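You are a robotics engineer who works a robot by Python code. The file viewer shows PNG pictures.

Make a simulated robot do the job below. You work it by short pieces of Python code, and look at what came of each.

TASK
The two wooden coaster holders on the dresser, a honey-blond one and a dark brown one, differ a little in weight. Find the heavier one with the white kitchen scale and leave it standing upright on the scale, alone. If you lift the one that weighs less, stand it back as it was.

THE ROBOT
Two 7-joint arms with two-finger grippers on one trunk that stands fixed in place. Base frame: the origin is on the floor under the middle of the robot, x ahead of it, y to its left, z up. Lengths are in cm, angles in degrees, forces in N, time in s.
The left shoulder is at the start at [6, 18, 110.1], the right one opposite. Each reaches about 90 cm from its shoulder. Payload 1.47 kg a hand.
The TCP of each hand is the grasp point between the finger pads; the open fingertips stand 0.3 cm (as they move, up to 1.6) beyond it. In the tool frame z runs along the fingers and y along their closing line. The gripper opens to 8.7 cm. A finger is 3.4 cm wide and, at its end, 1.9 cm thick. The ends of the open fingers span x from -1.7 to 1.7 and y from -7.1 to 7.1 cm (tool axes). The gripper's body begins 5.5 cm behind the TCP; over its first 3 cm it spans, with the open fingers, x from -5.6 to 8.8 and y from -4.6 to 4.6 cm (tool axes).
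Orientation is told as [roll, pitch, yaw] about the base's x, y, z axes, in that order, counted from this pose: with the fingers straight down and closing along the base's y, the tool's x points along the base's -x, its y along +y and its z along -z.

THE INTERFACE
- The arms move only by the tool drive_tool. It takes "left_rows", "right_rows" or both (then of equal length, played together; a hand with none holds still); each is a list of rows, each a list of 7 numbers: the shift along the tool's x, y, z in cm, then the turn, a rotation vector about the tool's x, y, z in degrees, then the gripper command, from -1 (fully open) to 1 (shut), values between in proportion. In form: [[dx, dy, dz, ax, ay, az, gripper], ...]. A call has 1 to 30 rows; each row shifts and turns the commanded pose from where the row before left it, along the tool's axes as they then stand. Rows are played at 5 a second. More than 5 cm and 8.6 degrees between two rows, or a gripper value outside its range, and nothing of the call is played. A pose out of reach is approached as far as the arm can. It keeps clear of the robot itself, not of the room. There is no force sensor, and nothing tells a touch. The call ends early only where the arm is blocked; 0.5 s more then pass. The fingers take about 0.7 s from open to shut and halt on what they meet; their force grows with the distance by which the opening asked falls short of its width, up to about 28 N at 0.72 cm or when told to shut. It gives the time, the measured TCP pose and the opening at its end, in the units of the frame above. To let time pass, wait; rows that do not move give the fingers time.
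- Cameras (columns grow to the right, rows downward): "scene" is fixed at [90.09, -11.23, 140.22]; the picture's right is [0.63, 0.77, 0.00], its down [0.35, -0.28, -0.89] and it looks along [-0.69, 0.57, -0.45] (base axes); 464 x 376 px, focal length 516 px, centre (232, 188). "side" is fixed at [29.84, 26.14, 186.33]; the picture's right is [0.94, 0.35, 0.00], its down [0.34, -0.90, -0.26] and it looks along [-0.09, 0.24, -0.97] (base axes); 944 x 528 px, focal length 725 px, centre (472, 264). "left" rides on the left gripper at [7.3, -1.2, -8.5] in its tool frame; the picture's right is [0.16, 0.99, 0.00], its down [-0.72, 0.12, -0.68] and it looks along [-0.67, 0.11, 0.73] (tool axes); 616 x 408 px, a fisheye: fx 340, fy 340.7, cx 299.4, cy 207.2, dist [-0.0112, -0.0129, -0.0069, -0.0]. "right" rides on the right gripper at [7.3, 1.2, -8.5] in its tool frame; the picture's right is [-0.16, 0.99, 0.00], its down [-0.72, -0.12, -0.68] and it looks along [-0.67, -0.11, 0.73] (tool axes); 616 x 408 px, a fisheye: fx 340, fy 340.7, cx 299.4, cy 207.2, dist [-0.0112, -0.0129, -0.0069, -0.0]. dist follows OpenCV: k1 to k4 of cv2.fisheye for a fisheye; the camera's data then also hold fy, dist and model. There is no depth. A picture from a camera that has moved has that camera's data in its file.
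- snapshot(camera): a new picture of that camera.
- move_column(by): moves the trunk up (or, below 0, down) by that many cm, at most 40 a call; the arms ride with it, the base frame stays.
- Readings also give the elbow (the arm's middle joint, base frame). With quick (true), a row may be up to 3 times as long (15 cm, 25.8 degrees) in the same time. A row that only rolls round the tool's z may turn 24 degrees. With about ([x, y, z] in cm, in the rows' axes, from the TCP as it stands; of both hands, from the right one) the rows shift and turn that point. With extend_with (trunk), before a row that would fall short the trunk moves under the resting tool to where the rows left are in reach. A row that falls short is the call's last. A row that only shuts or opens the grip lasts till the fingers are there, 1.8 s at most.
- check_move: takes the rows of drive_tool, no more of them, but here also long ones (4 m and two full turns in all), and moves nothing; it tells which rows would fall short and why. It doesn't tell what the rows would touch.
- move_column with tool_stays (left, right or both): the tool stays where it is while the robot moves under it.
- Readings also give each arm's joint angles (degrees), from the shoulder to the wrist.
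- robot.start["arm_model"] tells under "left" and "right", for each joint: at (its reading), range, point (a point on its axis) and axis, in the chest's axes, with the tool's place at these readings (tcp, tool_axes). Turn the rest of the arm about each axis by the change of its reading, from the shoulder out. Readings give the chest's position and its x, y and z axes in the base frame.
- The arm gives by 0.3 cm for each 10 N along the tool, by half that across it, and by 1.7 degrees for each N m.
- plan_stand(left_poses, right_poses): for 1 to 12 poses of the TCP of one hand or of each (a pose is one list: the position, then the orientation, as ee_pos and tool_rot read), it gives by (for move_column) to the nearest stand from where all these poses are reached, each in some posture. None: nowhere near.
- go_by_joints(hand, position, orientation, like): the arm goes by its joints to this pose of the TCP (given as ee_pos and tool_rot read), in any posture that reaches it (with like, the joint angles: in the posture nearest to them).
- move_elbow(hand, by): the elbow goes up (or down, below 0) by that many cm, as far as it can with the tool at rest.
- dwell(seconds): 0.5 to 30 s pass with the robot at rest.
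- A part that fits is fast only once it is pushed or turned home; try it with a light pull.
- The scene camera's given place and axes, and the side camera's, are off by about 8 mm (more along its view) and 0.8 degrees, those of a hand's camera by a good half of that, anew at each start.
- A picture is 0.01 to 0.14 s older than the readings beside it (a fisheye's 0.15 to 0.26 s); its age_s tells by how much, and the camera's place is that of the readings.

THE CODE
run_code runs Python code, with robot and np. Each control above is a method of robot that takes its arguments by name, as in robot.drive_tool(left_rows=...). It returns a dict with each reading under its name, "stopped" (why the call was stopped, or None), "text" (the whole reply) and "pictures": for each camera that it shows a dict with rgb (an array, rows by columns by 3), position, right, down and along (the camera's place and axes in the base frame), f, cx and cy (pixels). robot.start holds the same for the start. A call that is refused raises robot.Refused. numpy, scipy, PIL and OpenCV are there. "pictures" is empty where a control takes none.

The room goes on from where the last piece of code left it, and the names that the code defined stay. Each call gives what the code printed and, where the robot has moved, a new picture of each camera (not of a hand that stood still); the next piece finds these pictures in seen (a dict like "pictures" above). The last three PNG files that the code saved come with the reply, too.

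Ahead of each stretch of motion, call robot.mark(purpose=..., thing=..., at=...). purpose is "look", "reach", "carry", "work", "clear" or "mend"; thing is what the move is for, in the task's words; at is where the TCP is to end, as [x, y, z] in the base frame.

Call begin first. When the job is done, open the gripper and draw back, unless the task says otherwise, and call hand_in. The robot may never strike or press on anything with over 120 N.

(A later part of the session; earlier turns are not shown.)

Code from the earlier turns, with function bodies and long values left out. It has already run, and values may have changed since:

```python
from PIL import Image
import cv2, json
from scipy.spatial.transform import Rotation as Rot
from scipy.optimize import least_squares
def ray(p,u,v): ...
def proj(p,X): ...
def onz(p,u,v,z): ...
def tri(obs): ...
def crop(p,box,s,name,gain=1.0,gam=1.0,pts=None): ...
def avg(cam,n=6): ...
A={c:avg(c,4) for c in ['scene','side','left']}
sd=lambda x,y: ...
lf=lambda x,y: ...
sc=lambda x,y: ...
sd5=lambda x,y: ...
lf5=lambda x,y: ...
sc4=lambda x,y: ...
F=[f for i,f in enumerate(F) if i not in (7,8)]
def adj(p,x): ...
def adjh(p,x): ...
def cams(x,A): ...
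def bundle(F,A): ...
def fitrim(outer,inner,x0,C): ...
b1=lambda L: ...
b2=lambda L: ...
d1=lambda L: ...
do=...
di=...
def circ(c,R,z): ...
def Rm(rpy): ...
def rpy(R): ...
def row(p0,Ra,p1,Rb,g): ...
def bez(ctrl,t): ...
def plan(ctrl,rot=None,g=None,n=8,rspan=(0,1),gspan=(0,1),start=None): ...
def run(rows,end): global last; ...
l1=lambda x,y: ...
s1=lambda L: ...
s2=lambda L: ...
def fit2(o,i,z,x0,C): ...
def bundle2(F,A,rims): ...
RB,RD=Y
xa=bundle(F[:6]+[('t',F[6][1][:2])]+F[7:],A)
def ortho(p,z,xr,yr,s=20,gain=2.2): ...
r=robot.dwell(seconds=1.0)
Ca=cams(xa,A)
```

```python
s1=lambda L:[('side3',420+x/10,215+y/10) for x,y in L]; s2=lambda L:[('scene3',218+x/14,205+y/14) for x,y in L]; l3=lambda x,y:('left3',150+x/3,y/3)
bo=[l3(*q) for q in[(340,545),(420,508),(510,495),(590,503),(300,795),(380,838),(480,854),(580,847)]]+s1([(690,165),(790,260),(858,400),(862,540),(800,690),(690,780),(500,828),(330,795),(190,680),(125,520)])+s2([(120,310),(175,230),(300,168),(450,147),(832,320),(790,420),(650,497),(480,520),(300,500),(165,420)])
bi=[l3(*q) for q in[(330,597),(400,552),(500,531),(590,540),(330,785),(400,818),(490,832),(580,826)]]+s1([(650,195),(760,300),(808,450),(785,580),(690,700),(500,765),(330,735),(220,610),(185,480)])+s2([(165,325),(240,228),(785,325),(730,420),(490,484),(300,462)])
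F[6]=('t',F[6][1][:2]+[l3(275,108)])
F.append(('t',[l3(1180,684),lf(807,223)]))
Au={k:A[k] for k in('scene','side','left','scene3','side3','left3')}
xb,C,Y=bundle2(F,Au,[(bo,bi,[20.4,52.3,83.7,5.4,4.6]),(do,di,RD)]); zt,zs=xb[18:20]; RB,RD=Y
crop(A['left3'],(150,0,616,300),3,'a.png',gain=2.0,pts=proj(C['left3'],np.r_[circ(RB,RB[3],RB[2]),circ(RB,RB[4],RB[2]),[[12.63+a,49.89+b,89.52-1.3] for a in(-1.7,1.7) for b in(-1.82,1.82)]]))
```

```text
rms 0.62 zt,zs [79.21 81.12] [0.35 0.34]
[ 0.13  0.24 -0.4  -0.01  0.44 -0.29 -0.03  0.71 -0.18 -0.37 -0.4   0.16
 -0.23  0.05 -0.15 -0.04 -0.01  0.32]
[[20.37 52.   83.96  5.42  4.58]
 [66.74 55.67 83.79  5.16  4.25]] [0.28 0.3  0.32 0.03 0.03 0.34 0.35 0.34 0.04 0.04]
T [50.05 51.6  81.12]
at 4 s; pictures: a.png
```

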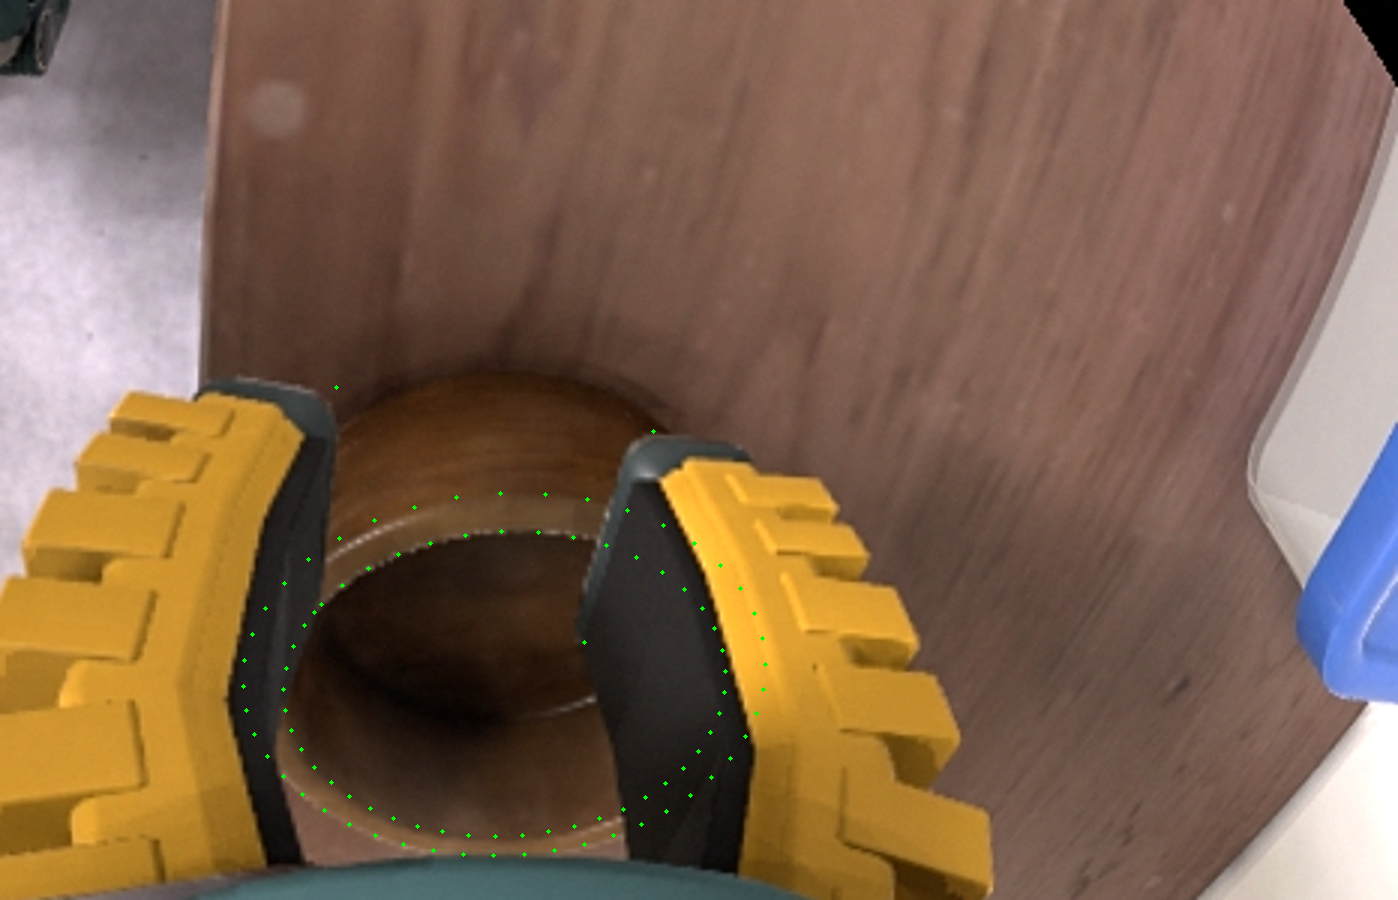

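```python
GB=np.array([20.37,47.2,82.5])
rows,end,pts=plan([[19,47.7,89.8],[20.37,47.2,89.5],[20.37,47.2,88.5],[20.37,47.2,87],GB],n=9)
print(pts.round(2))
robot.mark(purpose='reach',thing='honey-blond coaster holder',at=GB.tolist())
run(rows,end)
A['left4']=avg('left',2); C4=cams(xb,A)
crop(A['left4'],(150,0,616,300),3,'a.png',gain=2.0,pts=proj(C4['left4'],np.r_[circ(RB,RB[3],RB[2]),circ(RB,RB[4],RB[2])]))
```

```text
max step 2.07 0.0
[[13.36 49.56 89.53]
 [14.65 49.13 89.58]
 [16.36 48.56 89.59]
 [18.31 47.91 89.44]
 [20.02 47.32 88.44]
 [20.35 47.21 86.42]
 [20.37 47.2  84.62]
 [20.37 47.2  83.26]
 [20.37 47.2  82.5 ]]
None {'time': 6.2, 'left_ee_pos': [20.39, 47.33, 82.41], 'left_tool_rot': [0.0, -0.1, 0.0], 'left_width': 3.65, 'left_joint angles': [47.8, 24.3, -19.1, 135.3, -13.8, 3.6, -50.4], 'chest position': [3.17, -0.08, 110.0]}
at 6 s; pictures: scene, left, side, a.png
```

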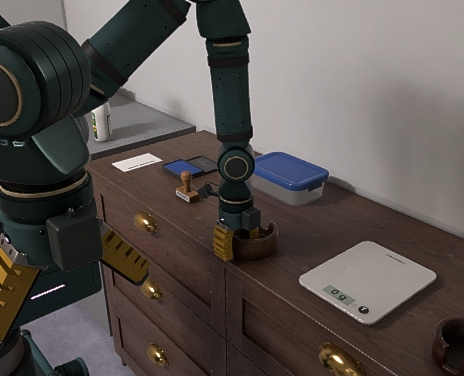

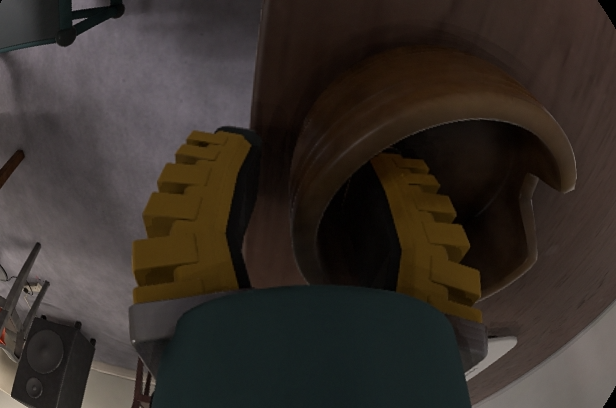

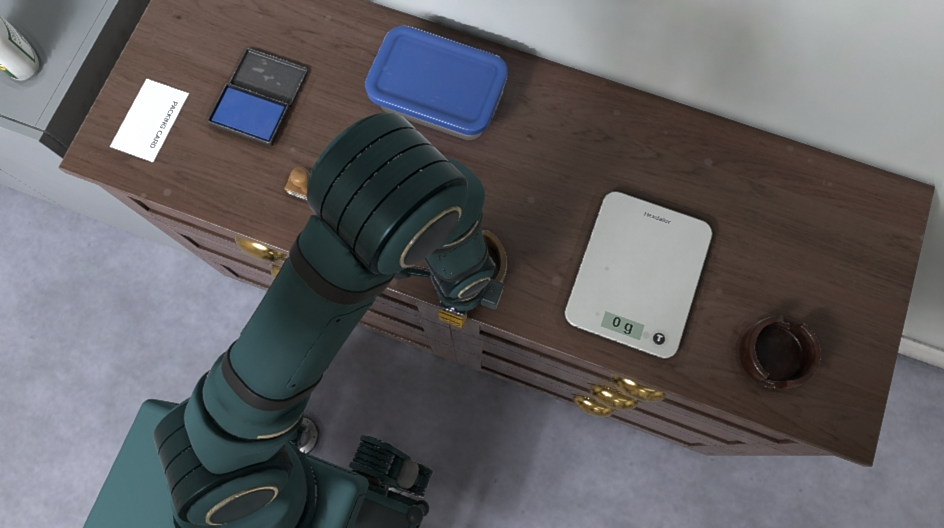

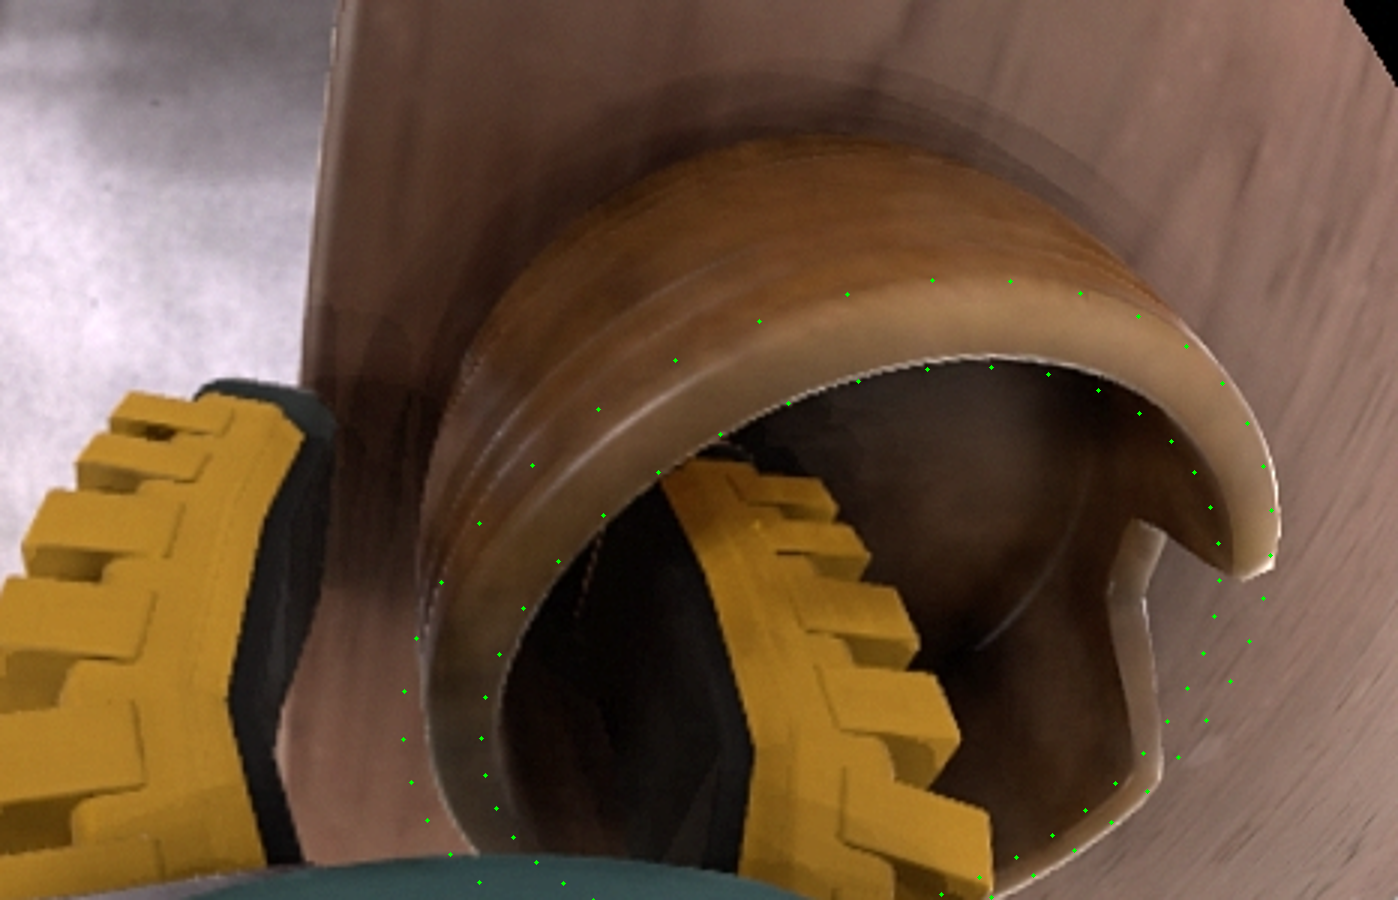

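```python
def grip(g,steps=None):
    rows=[[0,0,0,0,0,0,float(a)] for a in (steps or [g])]
    return run(rows,{'g':g})
grip(1.0,[0.6,1.0])
A['left5']=avg('left',2)
crop(A['left5'],(150,0,616,300),3,'a.png',gain=2.0)
```

```text
None {'time': 7.4, 'left_ee_pos': [20.32, 47.23, 82.34], 'left_tool_rot': [0.0, -0.2, 0.0], 'left_width': 0.2, 'left_joint angles': [47.7, 24.1, -19.1, 135.3, -13.8, 3.6, -50.5], 'chest position': [3.16, -0.09, 110.01]}
at 7 s; pictures: scene, left, side, a.png
```

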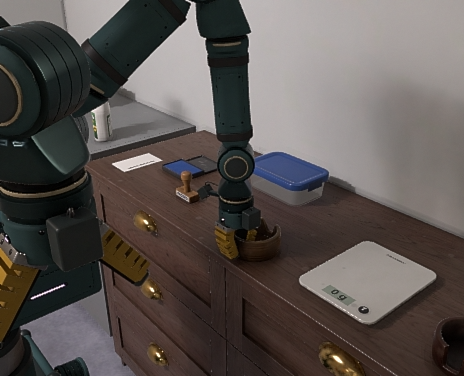

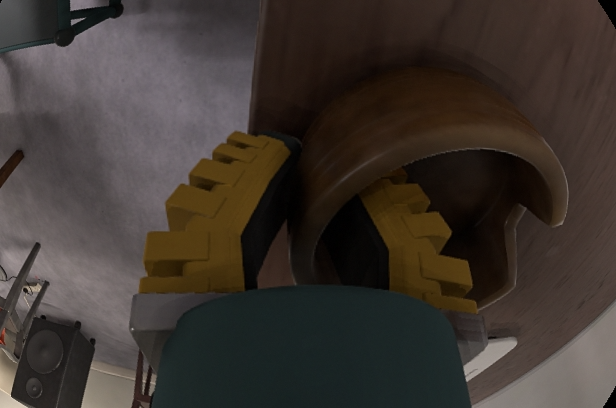

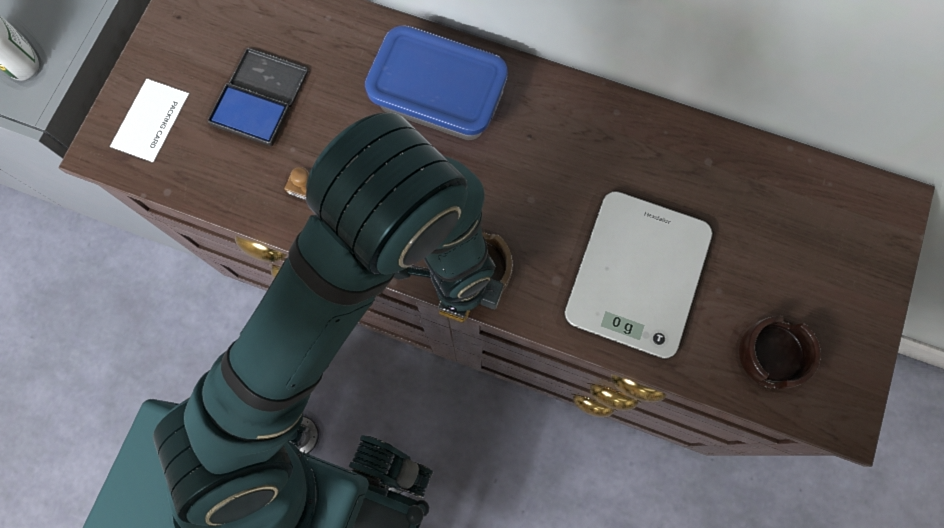

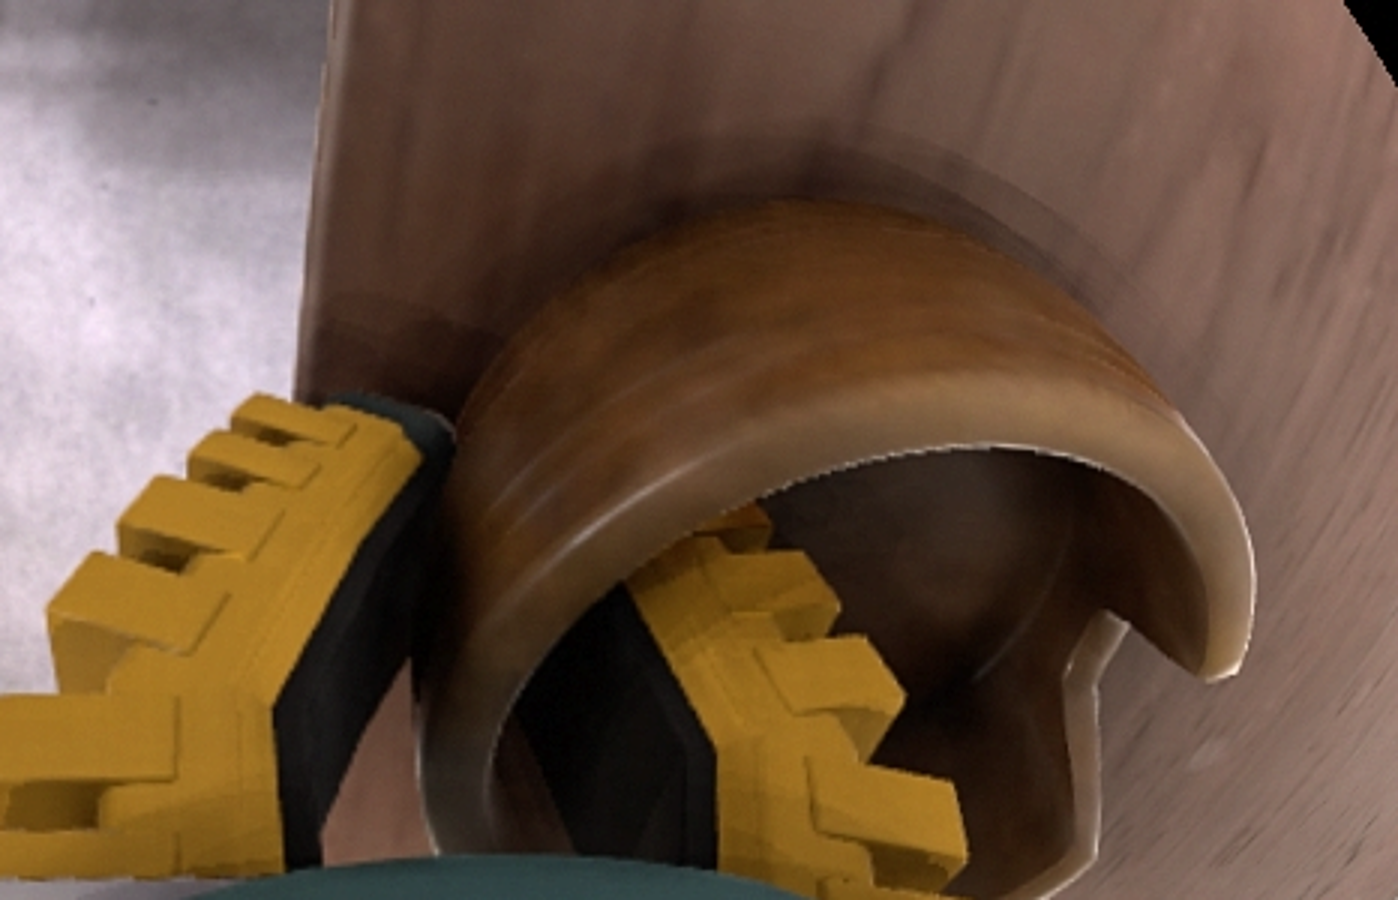

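```python
robot.mark(purpose='carry',thing='honey-blond coaster holder',at=[44,57.2,84.4])
rows,end,pts=plan([[20.37,47.2,87],[21,47.5,89],[24,48.7,90]],n=6)
run(rows,end)
A['left6']=avg('left',2); A['scene6']=avg('scene',2)
crop(A['left6'],(150,0,616,300),3,'a.png',gain=2.0)
crop(A['scene6'],(200,160,320,280),8,'b.png',gain=2.0)
```

```text
max step 2.06 0.0
None {'time': 9.0, 'left_ee_pos': [24.09, 48.74, 89.86], 'left_tool_rot': [-0.1, -0.1, 0.0], 'left_width': 0.04, 'left_joint angles': [37.8, 13.6, -22.4, 131.3, -15.0, 19.5, -45.4], 'chest position': [3.17, -0.07, 110.0]}
at 9 s; pictures: scene, left, side, a.png, b.png
```

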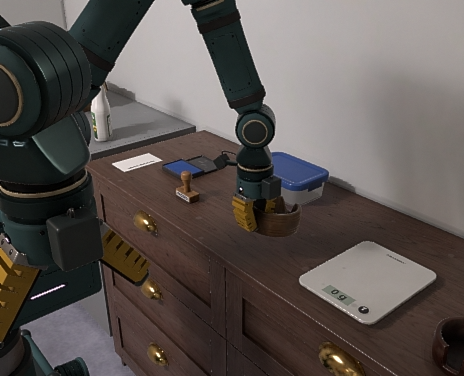

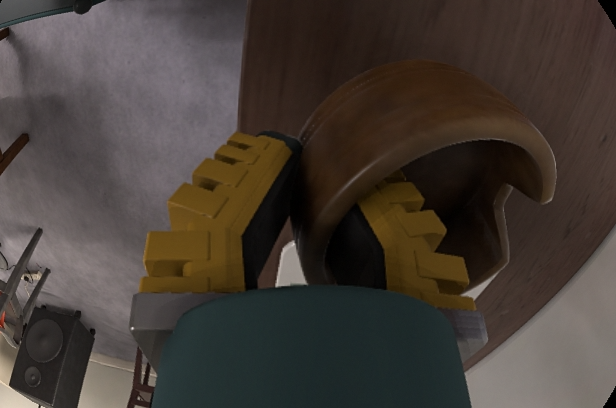

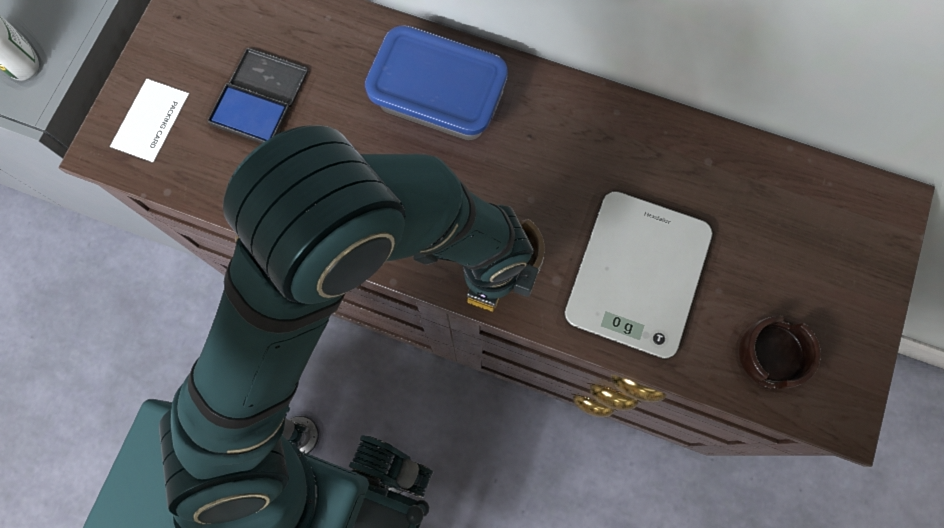

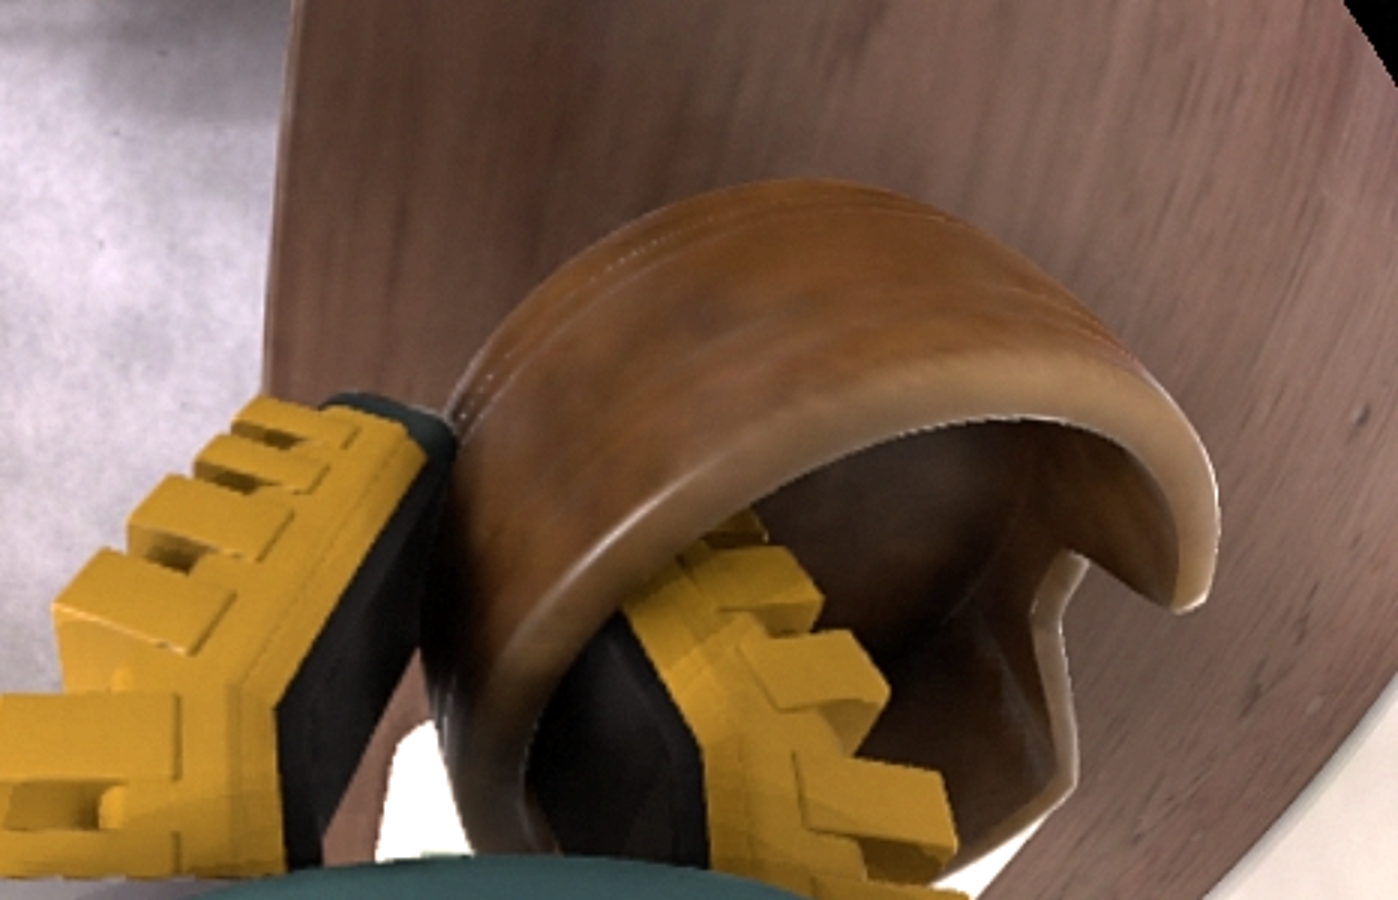

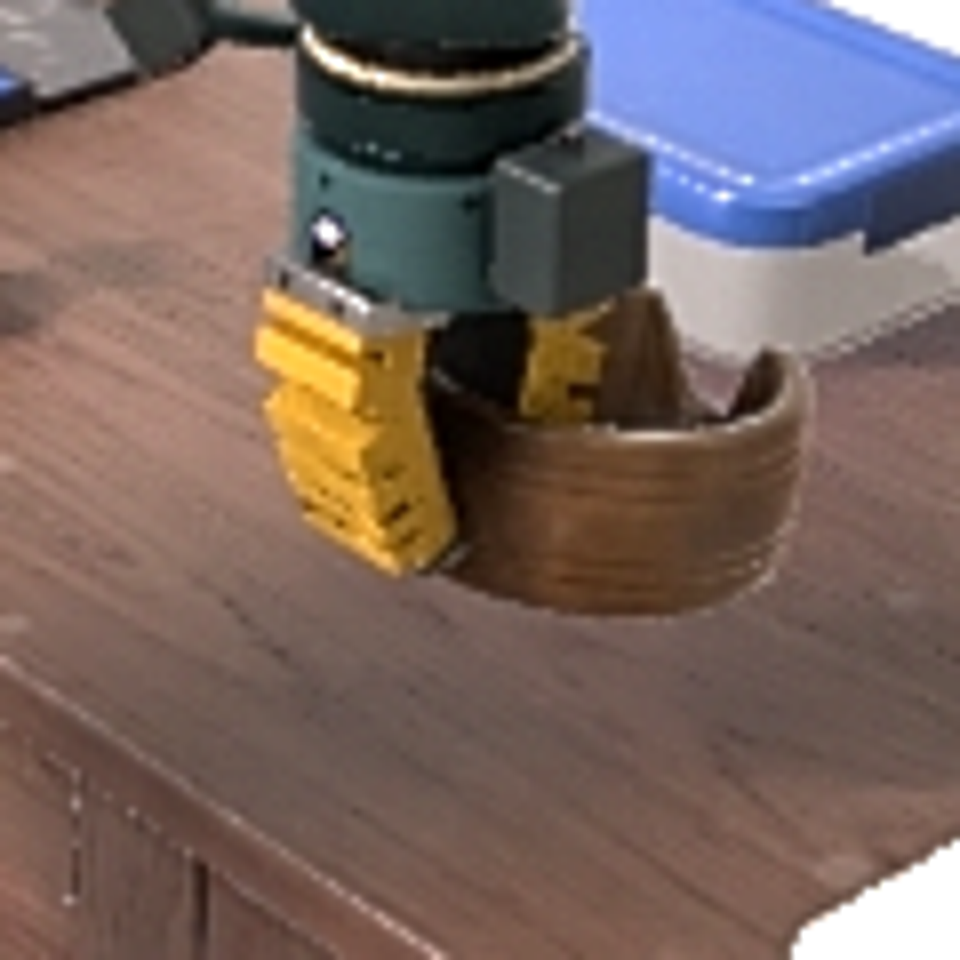

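```python
def fit3(p,o,i,Ro,Ri,x0):
    def res(x):
        n=Rot.from_euler('xy',x[3:5],degrees=True).apply([0,0,1]); r=[]
        for pts,R in((o,Ro),(i,Ri)):
            for u,v in pts:
                a,d=ray(p,150+u/3,v/3); X=a+d*((x[:3]-a)@n)/(d@n); r.append(np.linalg.norm(X-x[:3])-R)
        return r
    s=least_squares(res,x0); print(s.x.round(2),np.sqrt(np.mean(s.fun**2)).round(3)); return s.x
C4=cams(xb,A)
fit3(C4['left4'],[(428,720),(450,820),(1190,330),(1255,420),(1279,520),(1090,845),(1000,897),(1000,283)],[(500,720),(540,600),(660,478),(800,395),(980,355),(1120,382),(1200,455),(1232,540),(1040,845)],5.42,4.58,[20.4,52,84,0,0])
fit3(C4['left5'],[(420,760),(435,845),(1180,420),(1238,505),(1255,600),(1030,890),(1000,370)],[(490,780),(520,690),(620,585),(760,497),(980,445),(1110,470),(1190,560),(1207,640)],5.42,4.58,[20.4,52,84,0,0])
fit3(C4['left6'],[(455,790),(470,850),(1140,370),(1200,440),(1219,520),(1000,835),(1000,348)],[(525,780),(550,700),(620,612),(760,500),(900,435),(1020,417),(1120,445),(1170,510),(1178,570)],5.42,4.58,[24.4,53,91,0,0])
```

```text
[20.29 52.21 83.88  0.53 -0.55] 0.043
[21.12 52.27 84.21 -0.34  1.37] 0.037
[24.91 54.18 90.85 -8.45  1.14] 0.032
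at 9 s; pictures: none, as the robot has not moved
```

```python
SB=np.array([43.7,57.0,84.4])
robot.mark(purpose='carry',thing='honey-blond coaster holder',at=SB.tolist())
rows,end,pts=plan([[36,54,91.5],[43.7,57,91],[43.7,57,89],[43.7,57,85.8]],n=11)
r2,end,p2=plan([SB],n=3,start=end); print(pts.round(1))
run(rows+r2,end)
A['left7']=avg('left',2); 
crop(A['left7'],(150,0,616,300),3,'a.png',gain=1.4)
```

```text
max step 3.03 0.0
max step 0.62 0.0
[[24.9 49.1 90.1]
 [26.5 49.8 90.3]
 [28.6 50.7 90.5]
 [31.  51.8 90.7]
 [33.7 52.9 90.8]
 [36.5 54.1 90.7]
 [39.3 55.2 90.5]
 [41.7 56.2 89.8]
 [43.3 56.8 88.4]
 [43.7 57.  86.8]
 [43.7 57.  85.8]]
None {'time': 12.3, 'left_ee_pos': [43.69, 56.98, 84.31], 'left_tool_rot': [0.0, -0.2, -0.1], 'left_width': 0.0, 'left_joint angles': [35.7, 40.0, -14.8, 90.6, -7.3, 35.9, -40.7], 'chest position': [3.17, -0.09, 110.0]}
at 12 s; pictures: scene, left, side, a.png
```

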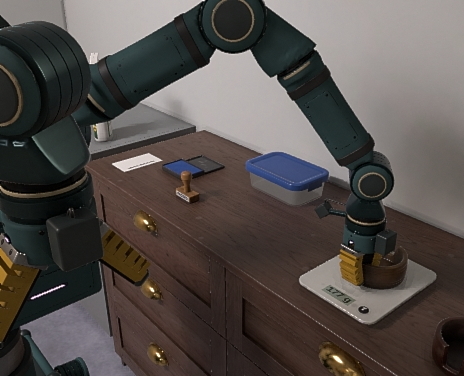

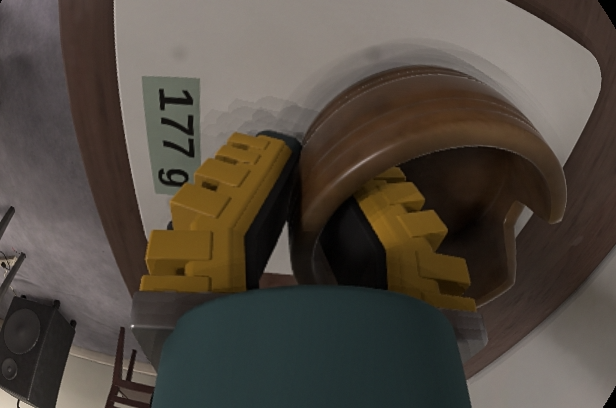

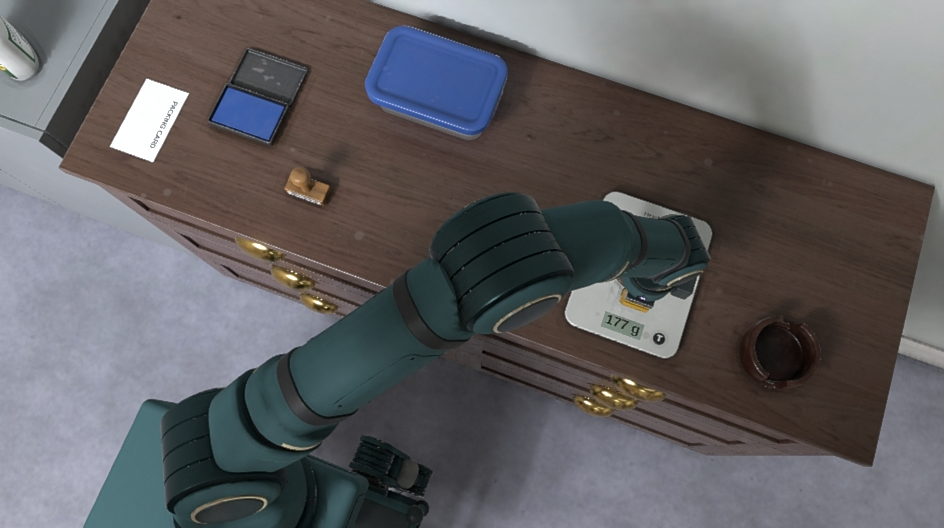

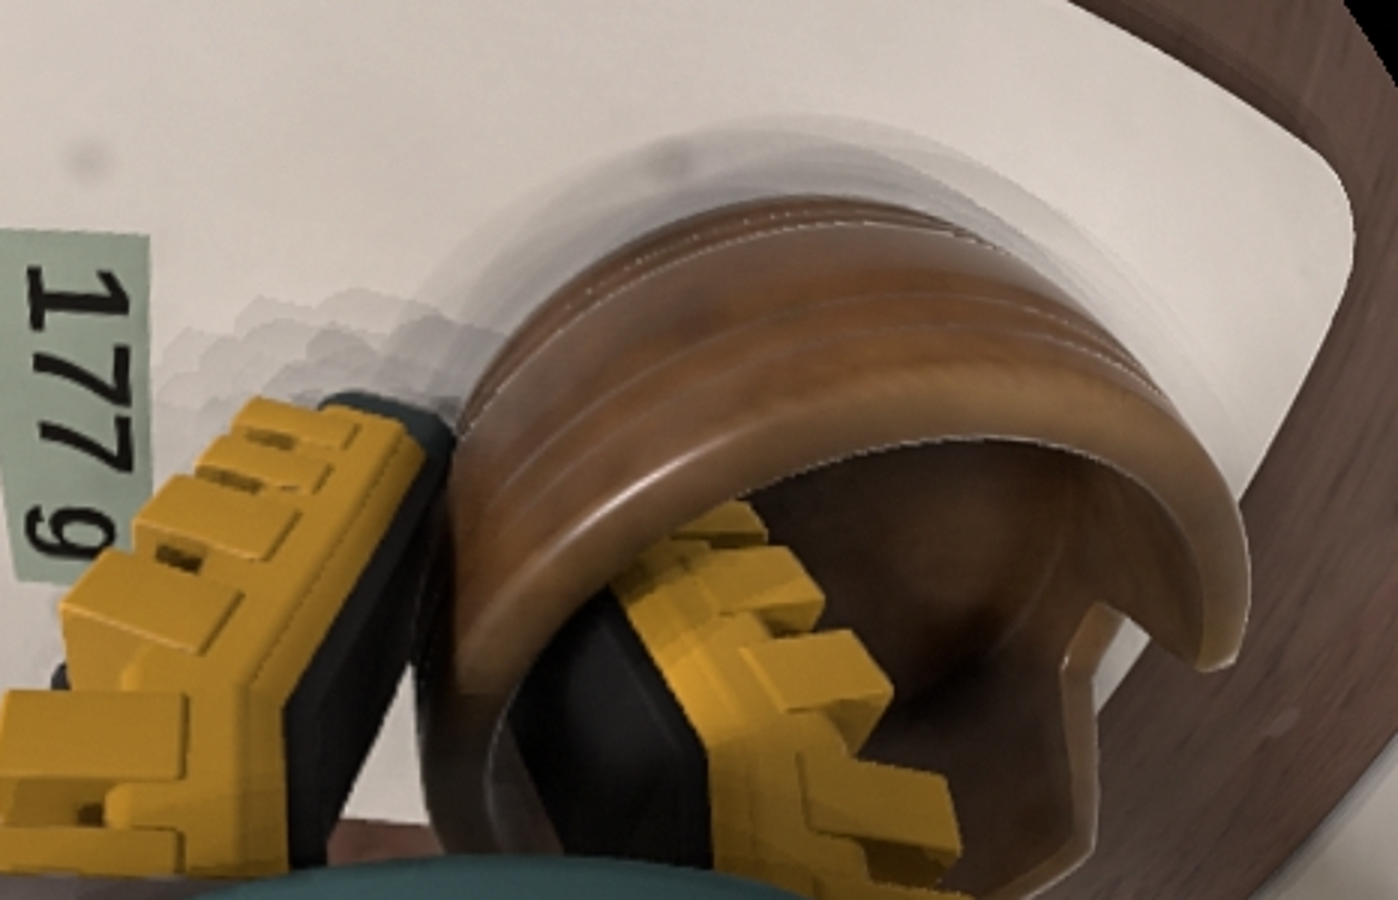

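```python
robot.mark(purpose='clear',thing='honey-blond coaster holder',at=SB.tolist())
grip(0.2,[0.6,0.2])
def disp(name):
    p=robot.snapshot(camera='side')['pictures']['side']; return np.array(Image.fromarray(p['rgb']).crop((592,300,672,350)).resize((480,300),Image.BICUBIC))
ims=[]
for k in range(3):
    r=robot.dwell(seconds=1.0); ims.append(disp(''))
Image.fromarray(np.hstack(ims)).save('b.png')
A['left8']=avg('left',2); 
crop(A['left8'],(150,0,616,300),3,'a.png',gain=1.4)
```

```text
None {'time': 13.4, 'left_ee_pos': [43.7, 57.12, 84.34], 'left_tool_rot': [0.1, -0.1, -0.1], 'left_width': 3.66, 'left_joint angles': [35.7, 40.1, -14.9, 90.5, -7.3, 35.8, -40.7], 'chest position': [3.17, -0.08, 110.0]}
at 16 s; pictures: scene, left, side, b.png, a.png
```

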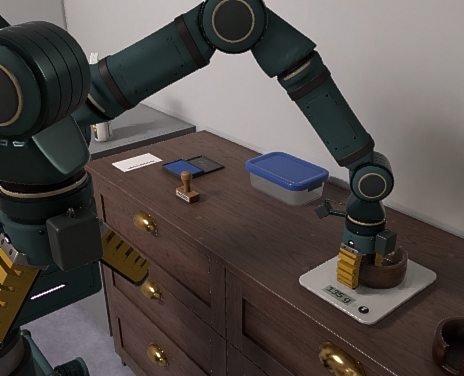

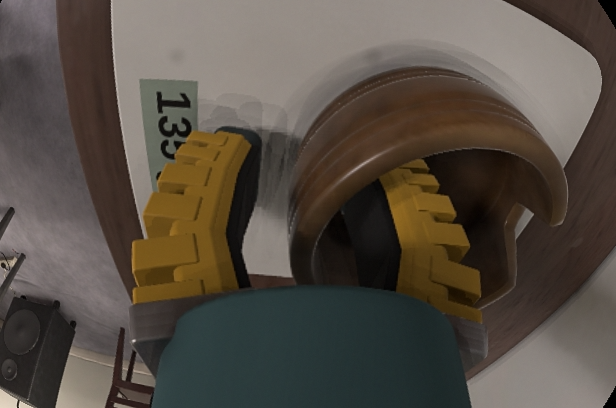

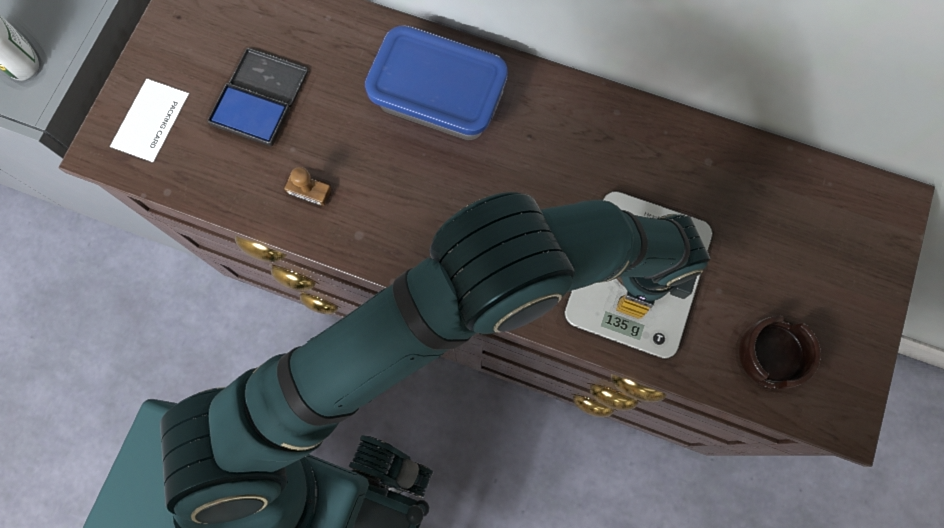

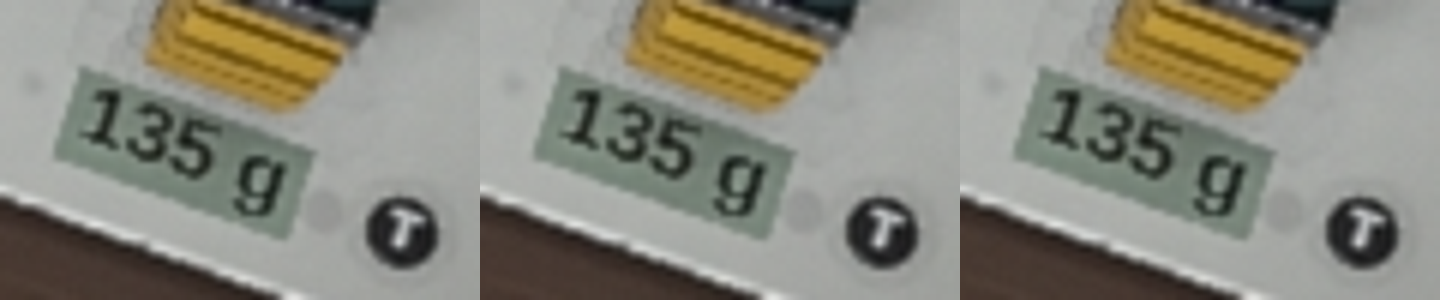

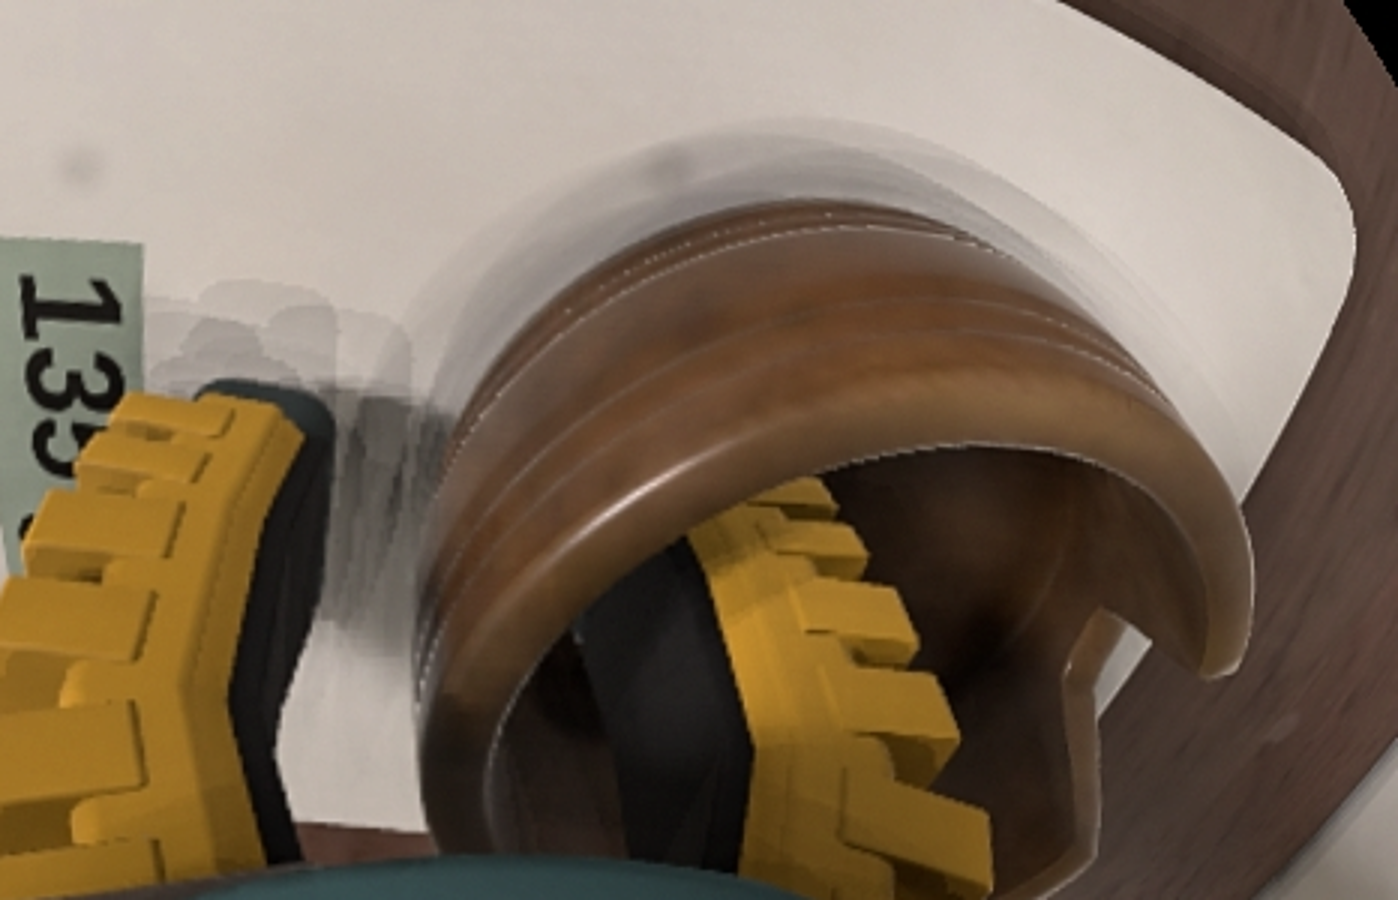

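```python
robot.mark(purpose='reach',thing='honey-blond coaster holder',at=SB.tolist())
grip(1.0,[0.6,1.0])
A['left9']=avg('left',2); 
crop(A['left9'],(150,0,616,300),3,'a.png',gain=1.4)
```

```text
None {'time': 17.9, 'left_ee_pos': [43.63, 57.03, 84.54], 'left_tool_rot': [0.1, -0.2, -0.1], 'left_width': 0.29, 'left_joint angles': [35.7, 39.9, -14.9, 90.6, -7.3, 35.9, -40.7], 'chest position': [3.16, -0.1, 110.01]}
at 18 s; pictures: scene, left, side, a.png
```

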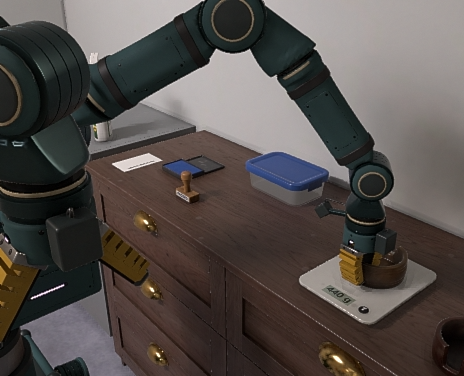

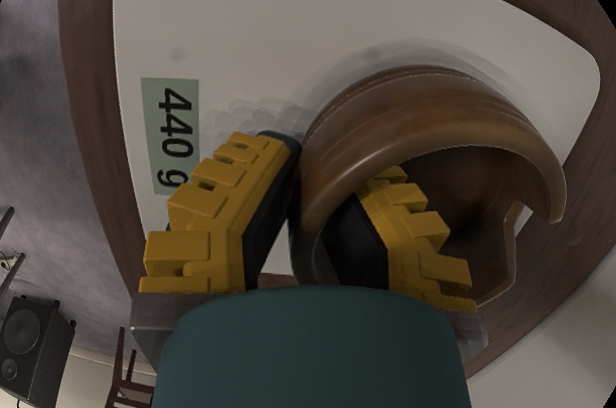

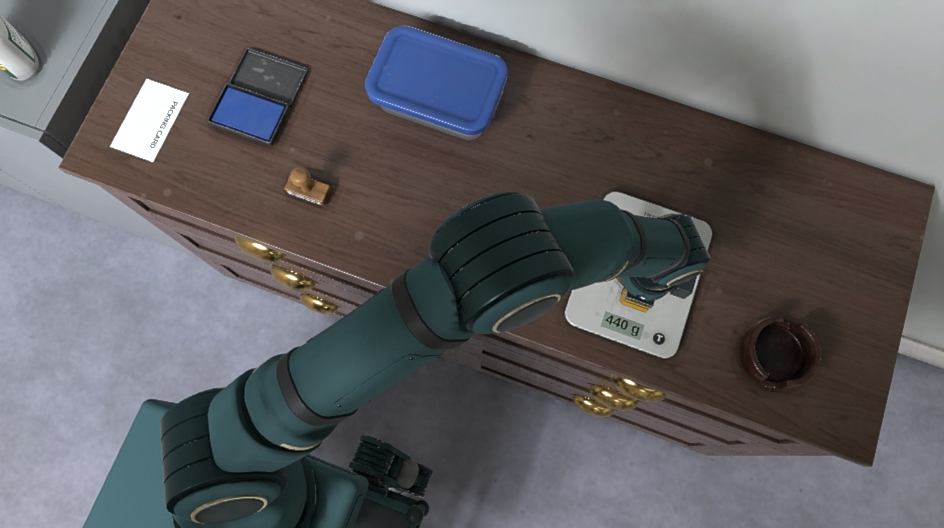

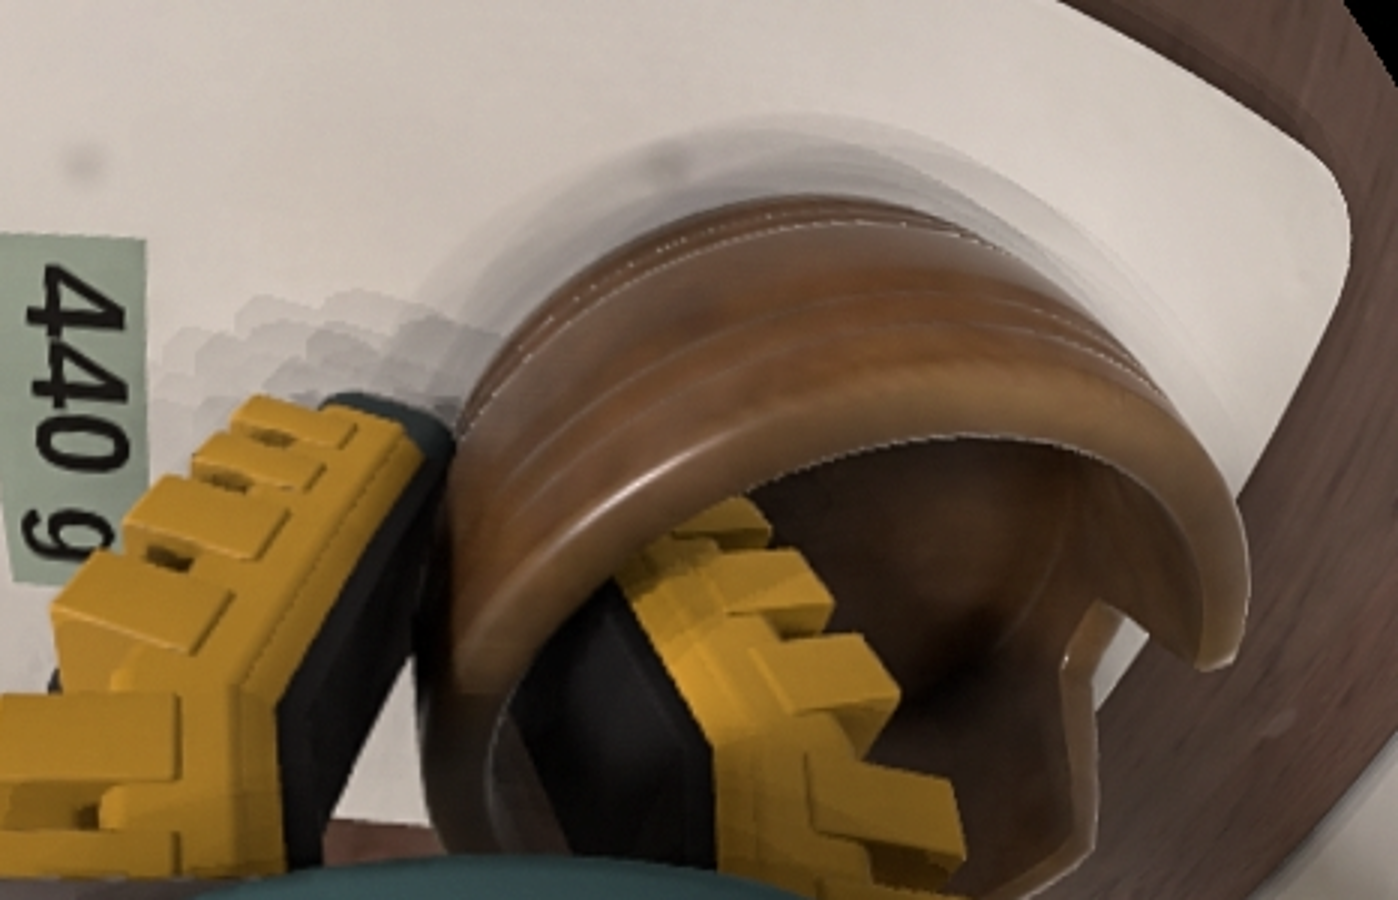

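```python
C4=cams(xb,A)
def ang(c,uv,cen,z):
    X=onz(C4[c],150+uv[0]/3,uv[1]/3,z); return np.degrees(np.arctan2(X[1]-cen[1],X[0]-cen[0]))
a0=ang('left4',(1243,580),(20.29,52.21),83.88); a1=ang('left5',(1210,682),(21.12,52.27),84.21); print(a0,a1)
yaw=float(np.clip(a0-a1,0,10))
off=Rot.from_euler('z',yaw,degrees=True).apply([0.7,5.0,0])
PB=np.array([16.7,53.25,82.55])-off; print(yaw,PB)
robot.mark(purpose='carry',thing='honey-blond coaster holder',at=PB.round(1).tolist())
rows,end,pts=plan([[43.7,57,91],[43,57,92],[30,53,91],[PB[0],PB[1],91],[PB[0],PB[1],89],[PB[0],PB[1],84.0]],rot=[0,0,yaw],n=15,rspan=(.2,.8))
r2,end,p2=plan([PB],n=3,start=end); print(pts.round(1))
run(rows+r2,end)
A['left10']=avg('left',2); 
crop(A['left10'],(150,0,616,300),3,'a.png',gain=2)
```

```text
125.10017426768994 113.67540783801121
10.0 [16.87887546 48.20440751 82.55      ]
max step 3.3 1.11
max step 0.64 0.0
[[43.7 57.  85.3]
 [43.6 57.  86.9]
 [42.8 56.8 88.8]
 [40.7 56.2 90.1]
 [38.  55.3 90.7]
 [35.1 54.4 90.9]
 [32.  53.4 90.9]
 [28.9 52.3 90.8]
 [25.8 51.3 90.5]
 [22.9 50.3 90. ]
 [20.3 49.4 89.3]
 [18.2 48.7 88.2]
 [17.1 48.3 86.5]
 [16.9 48.2 84.9]
 [16.9 48.2 84. ]]
None {'time': 21.9, 'left_ee_pos': [16.96, 48.22, 82.64], 'left_tool_rot': [0.1, -0.1, 9.9], 'left_width': 0.21, 'left_joint angles': [56.0, 22.7, -16.4, 136.0, -7.7, 3.2, -52.7], 'chest position': [3.17, -0.11, 110.01]}
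at 22 s; pictures: scene, left, side, a.png
```

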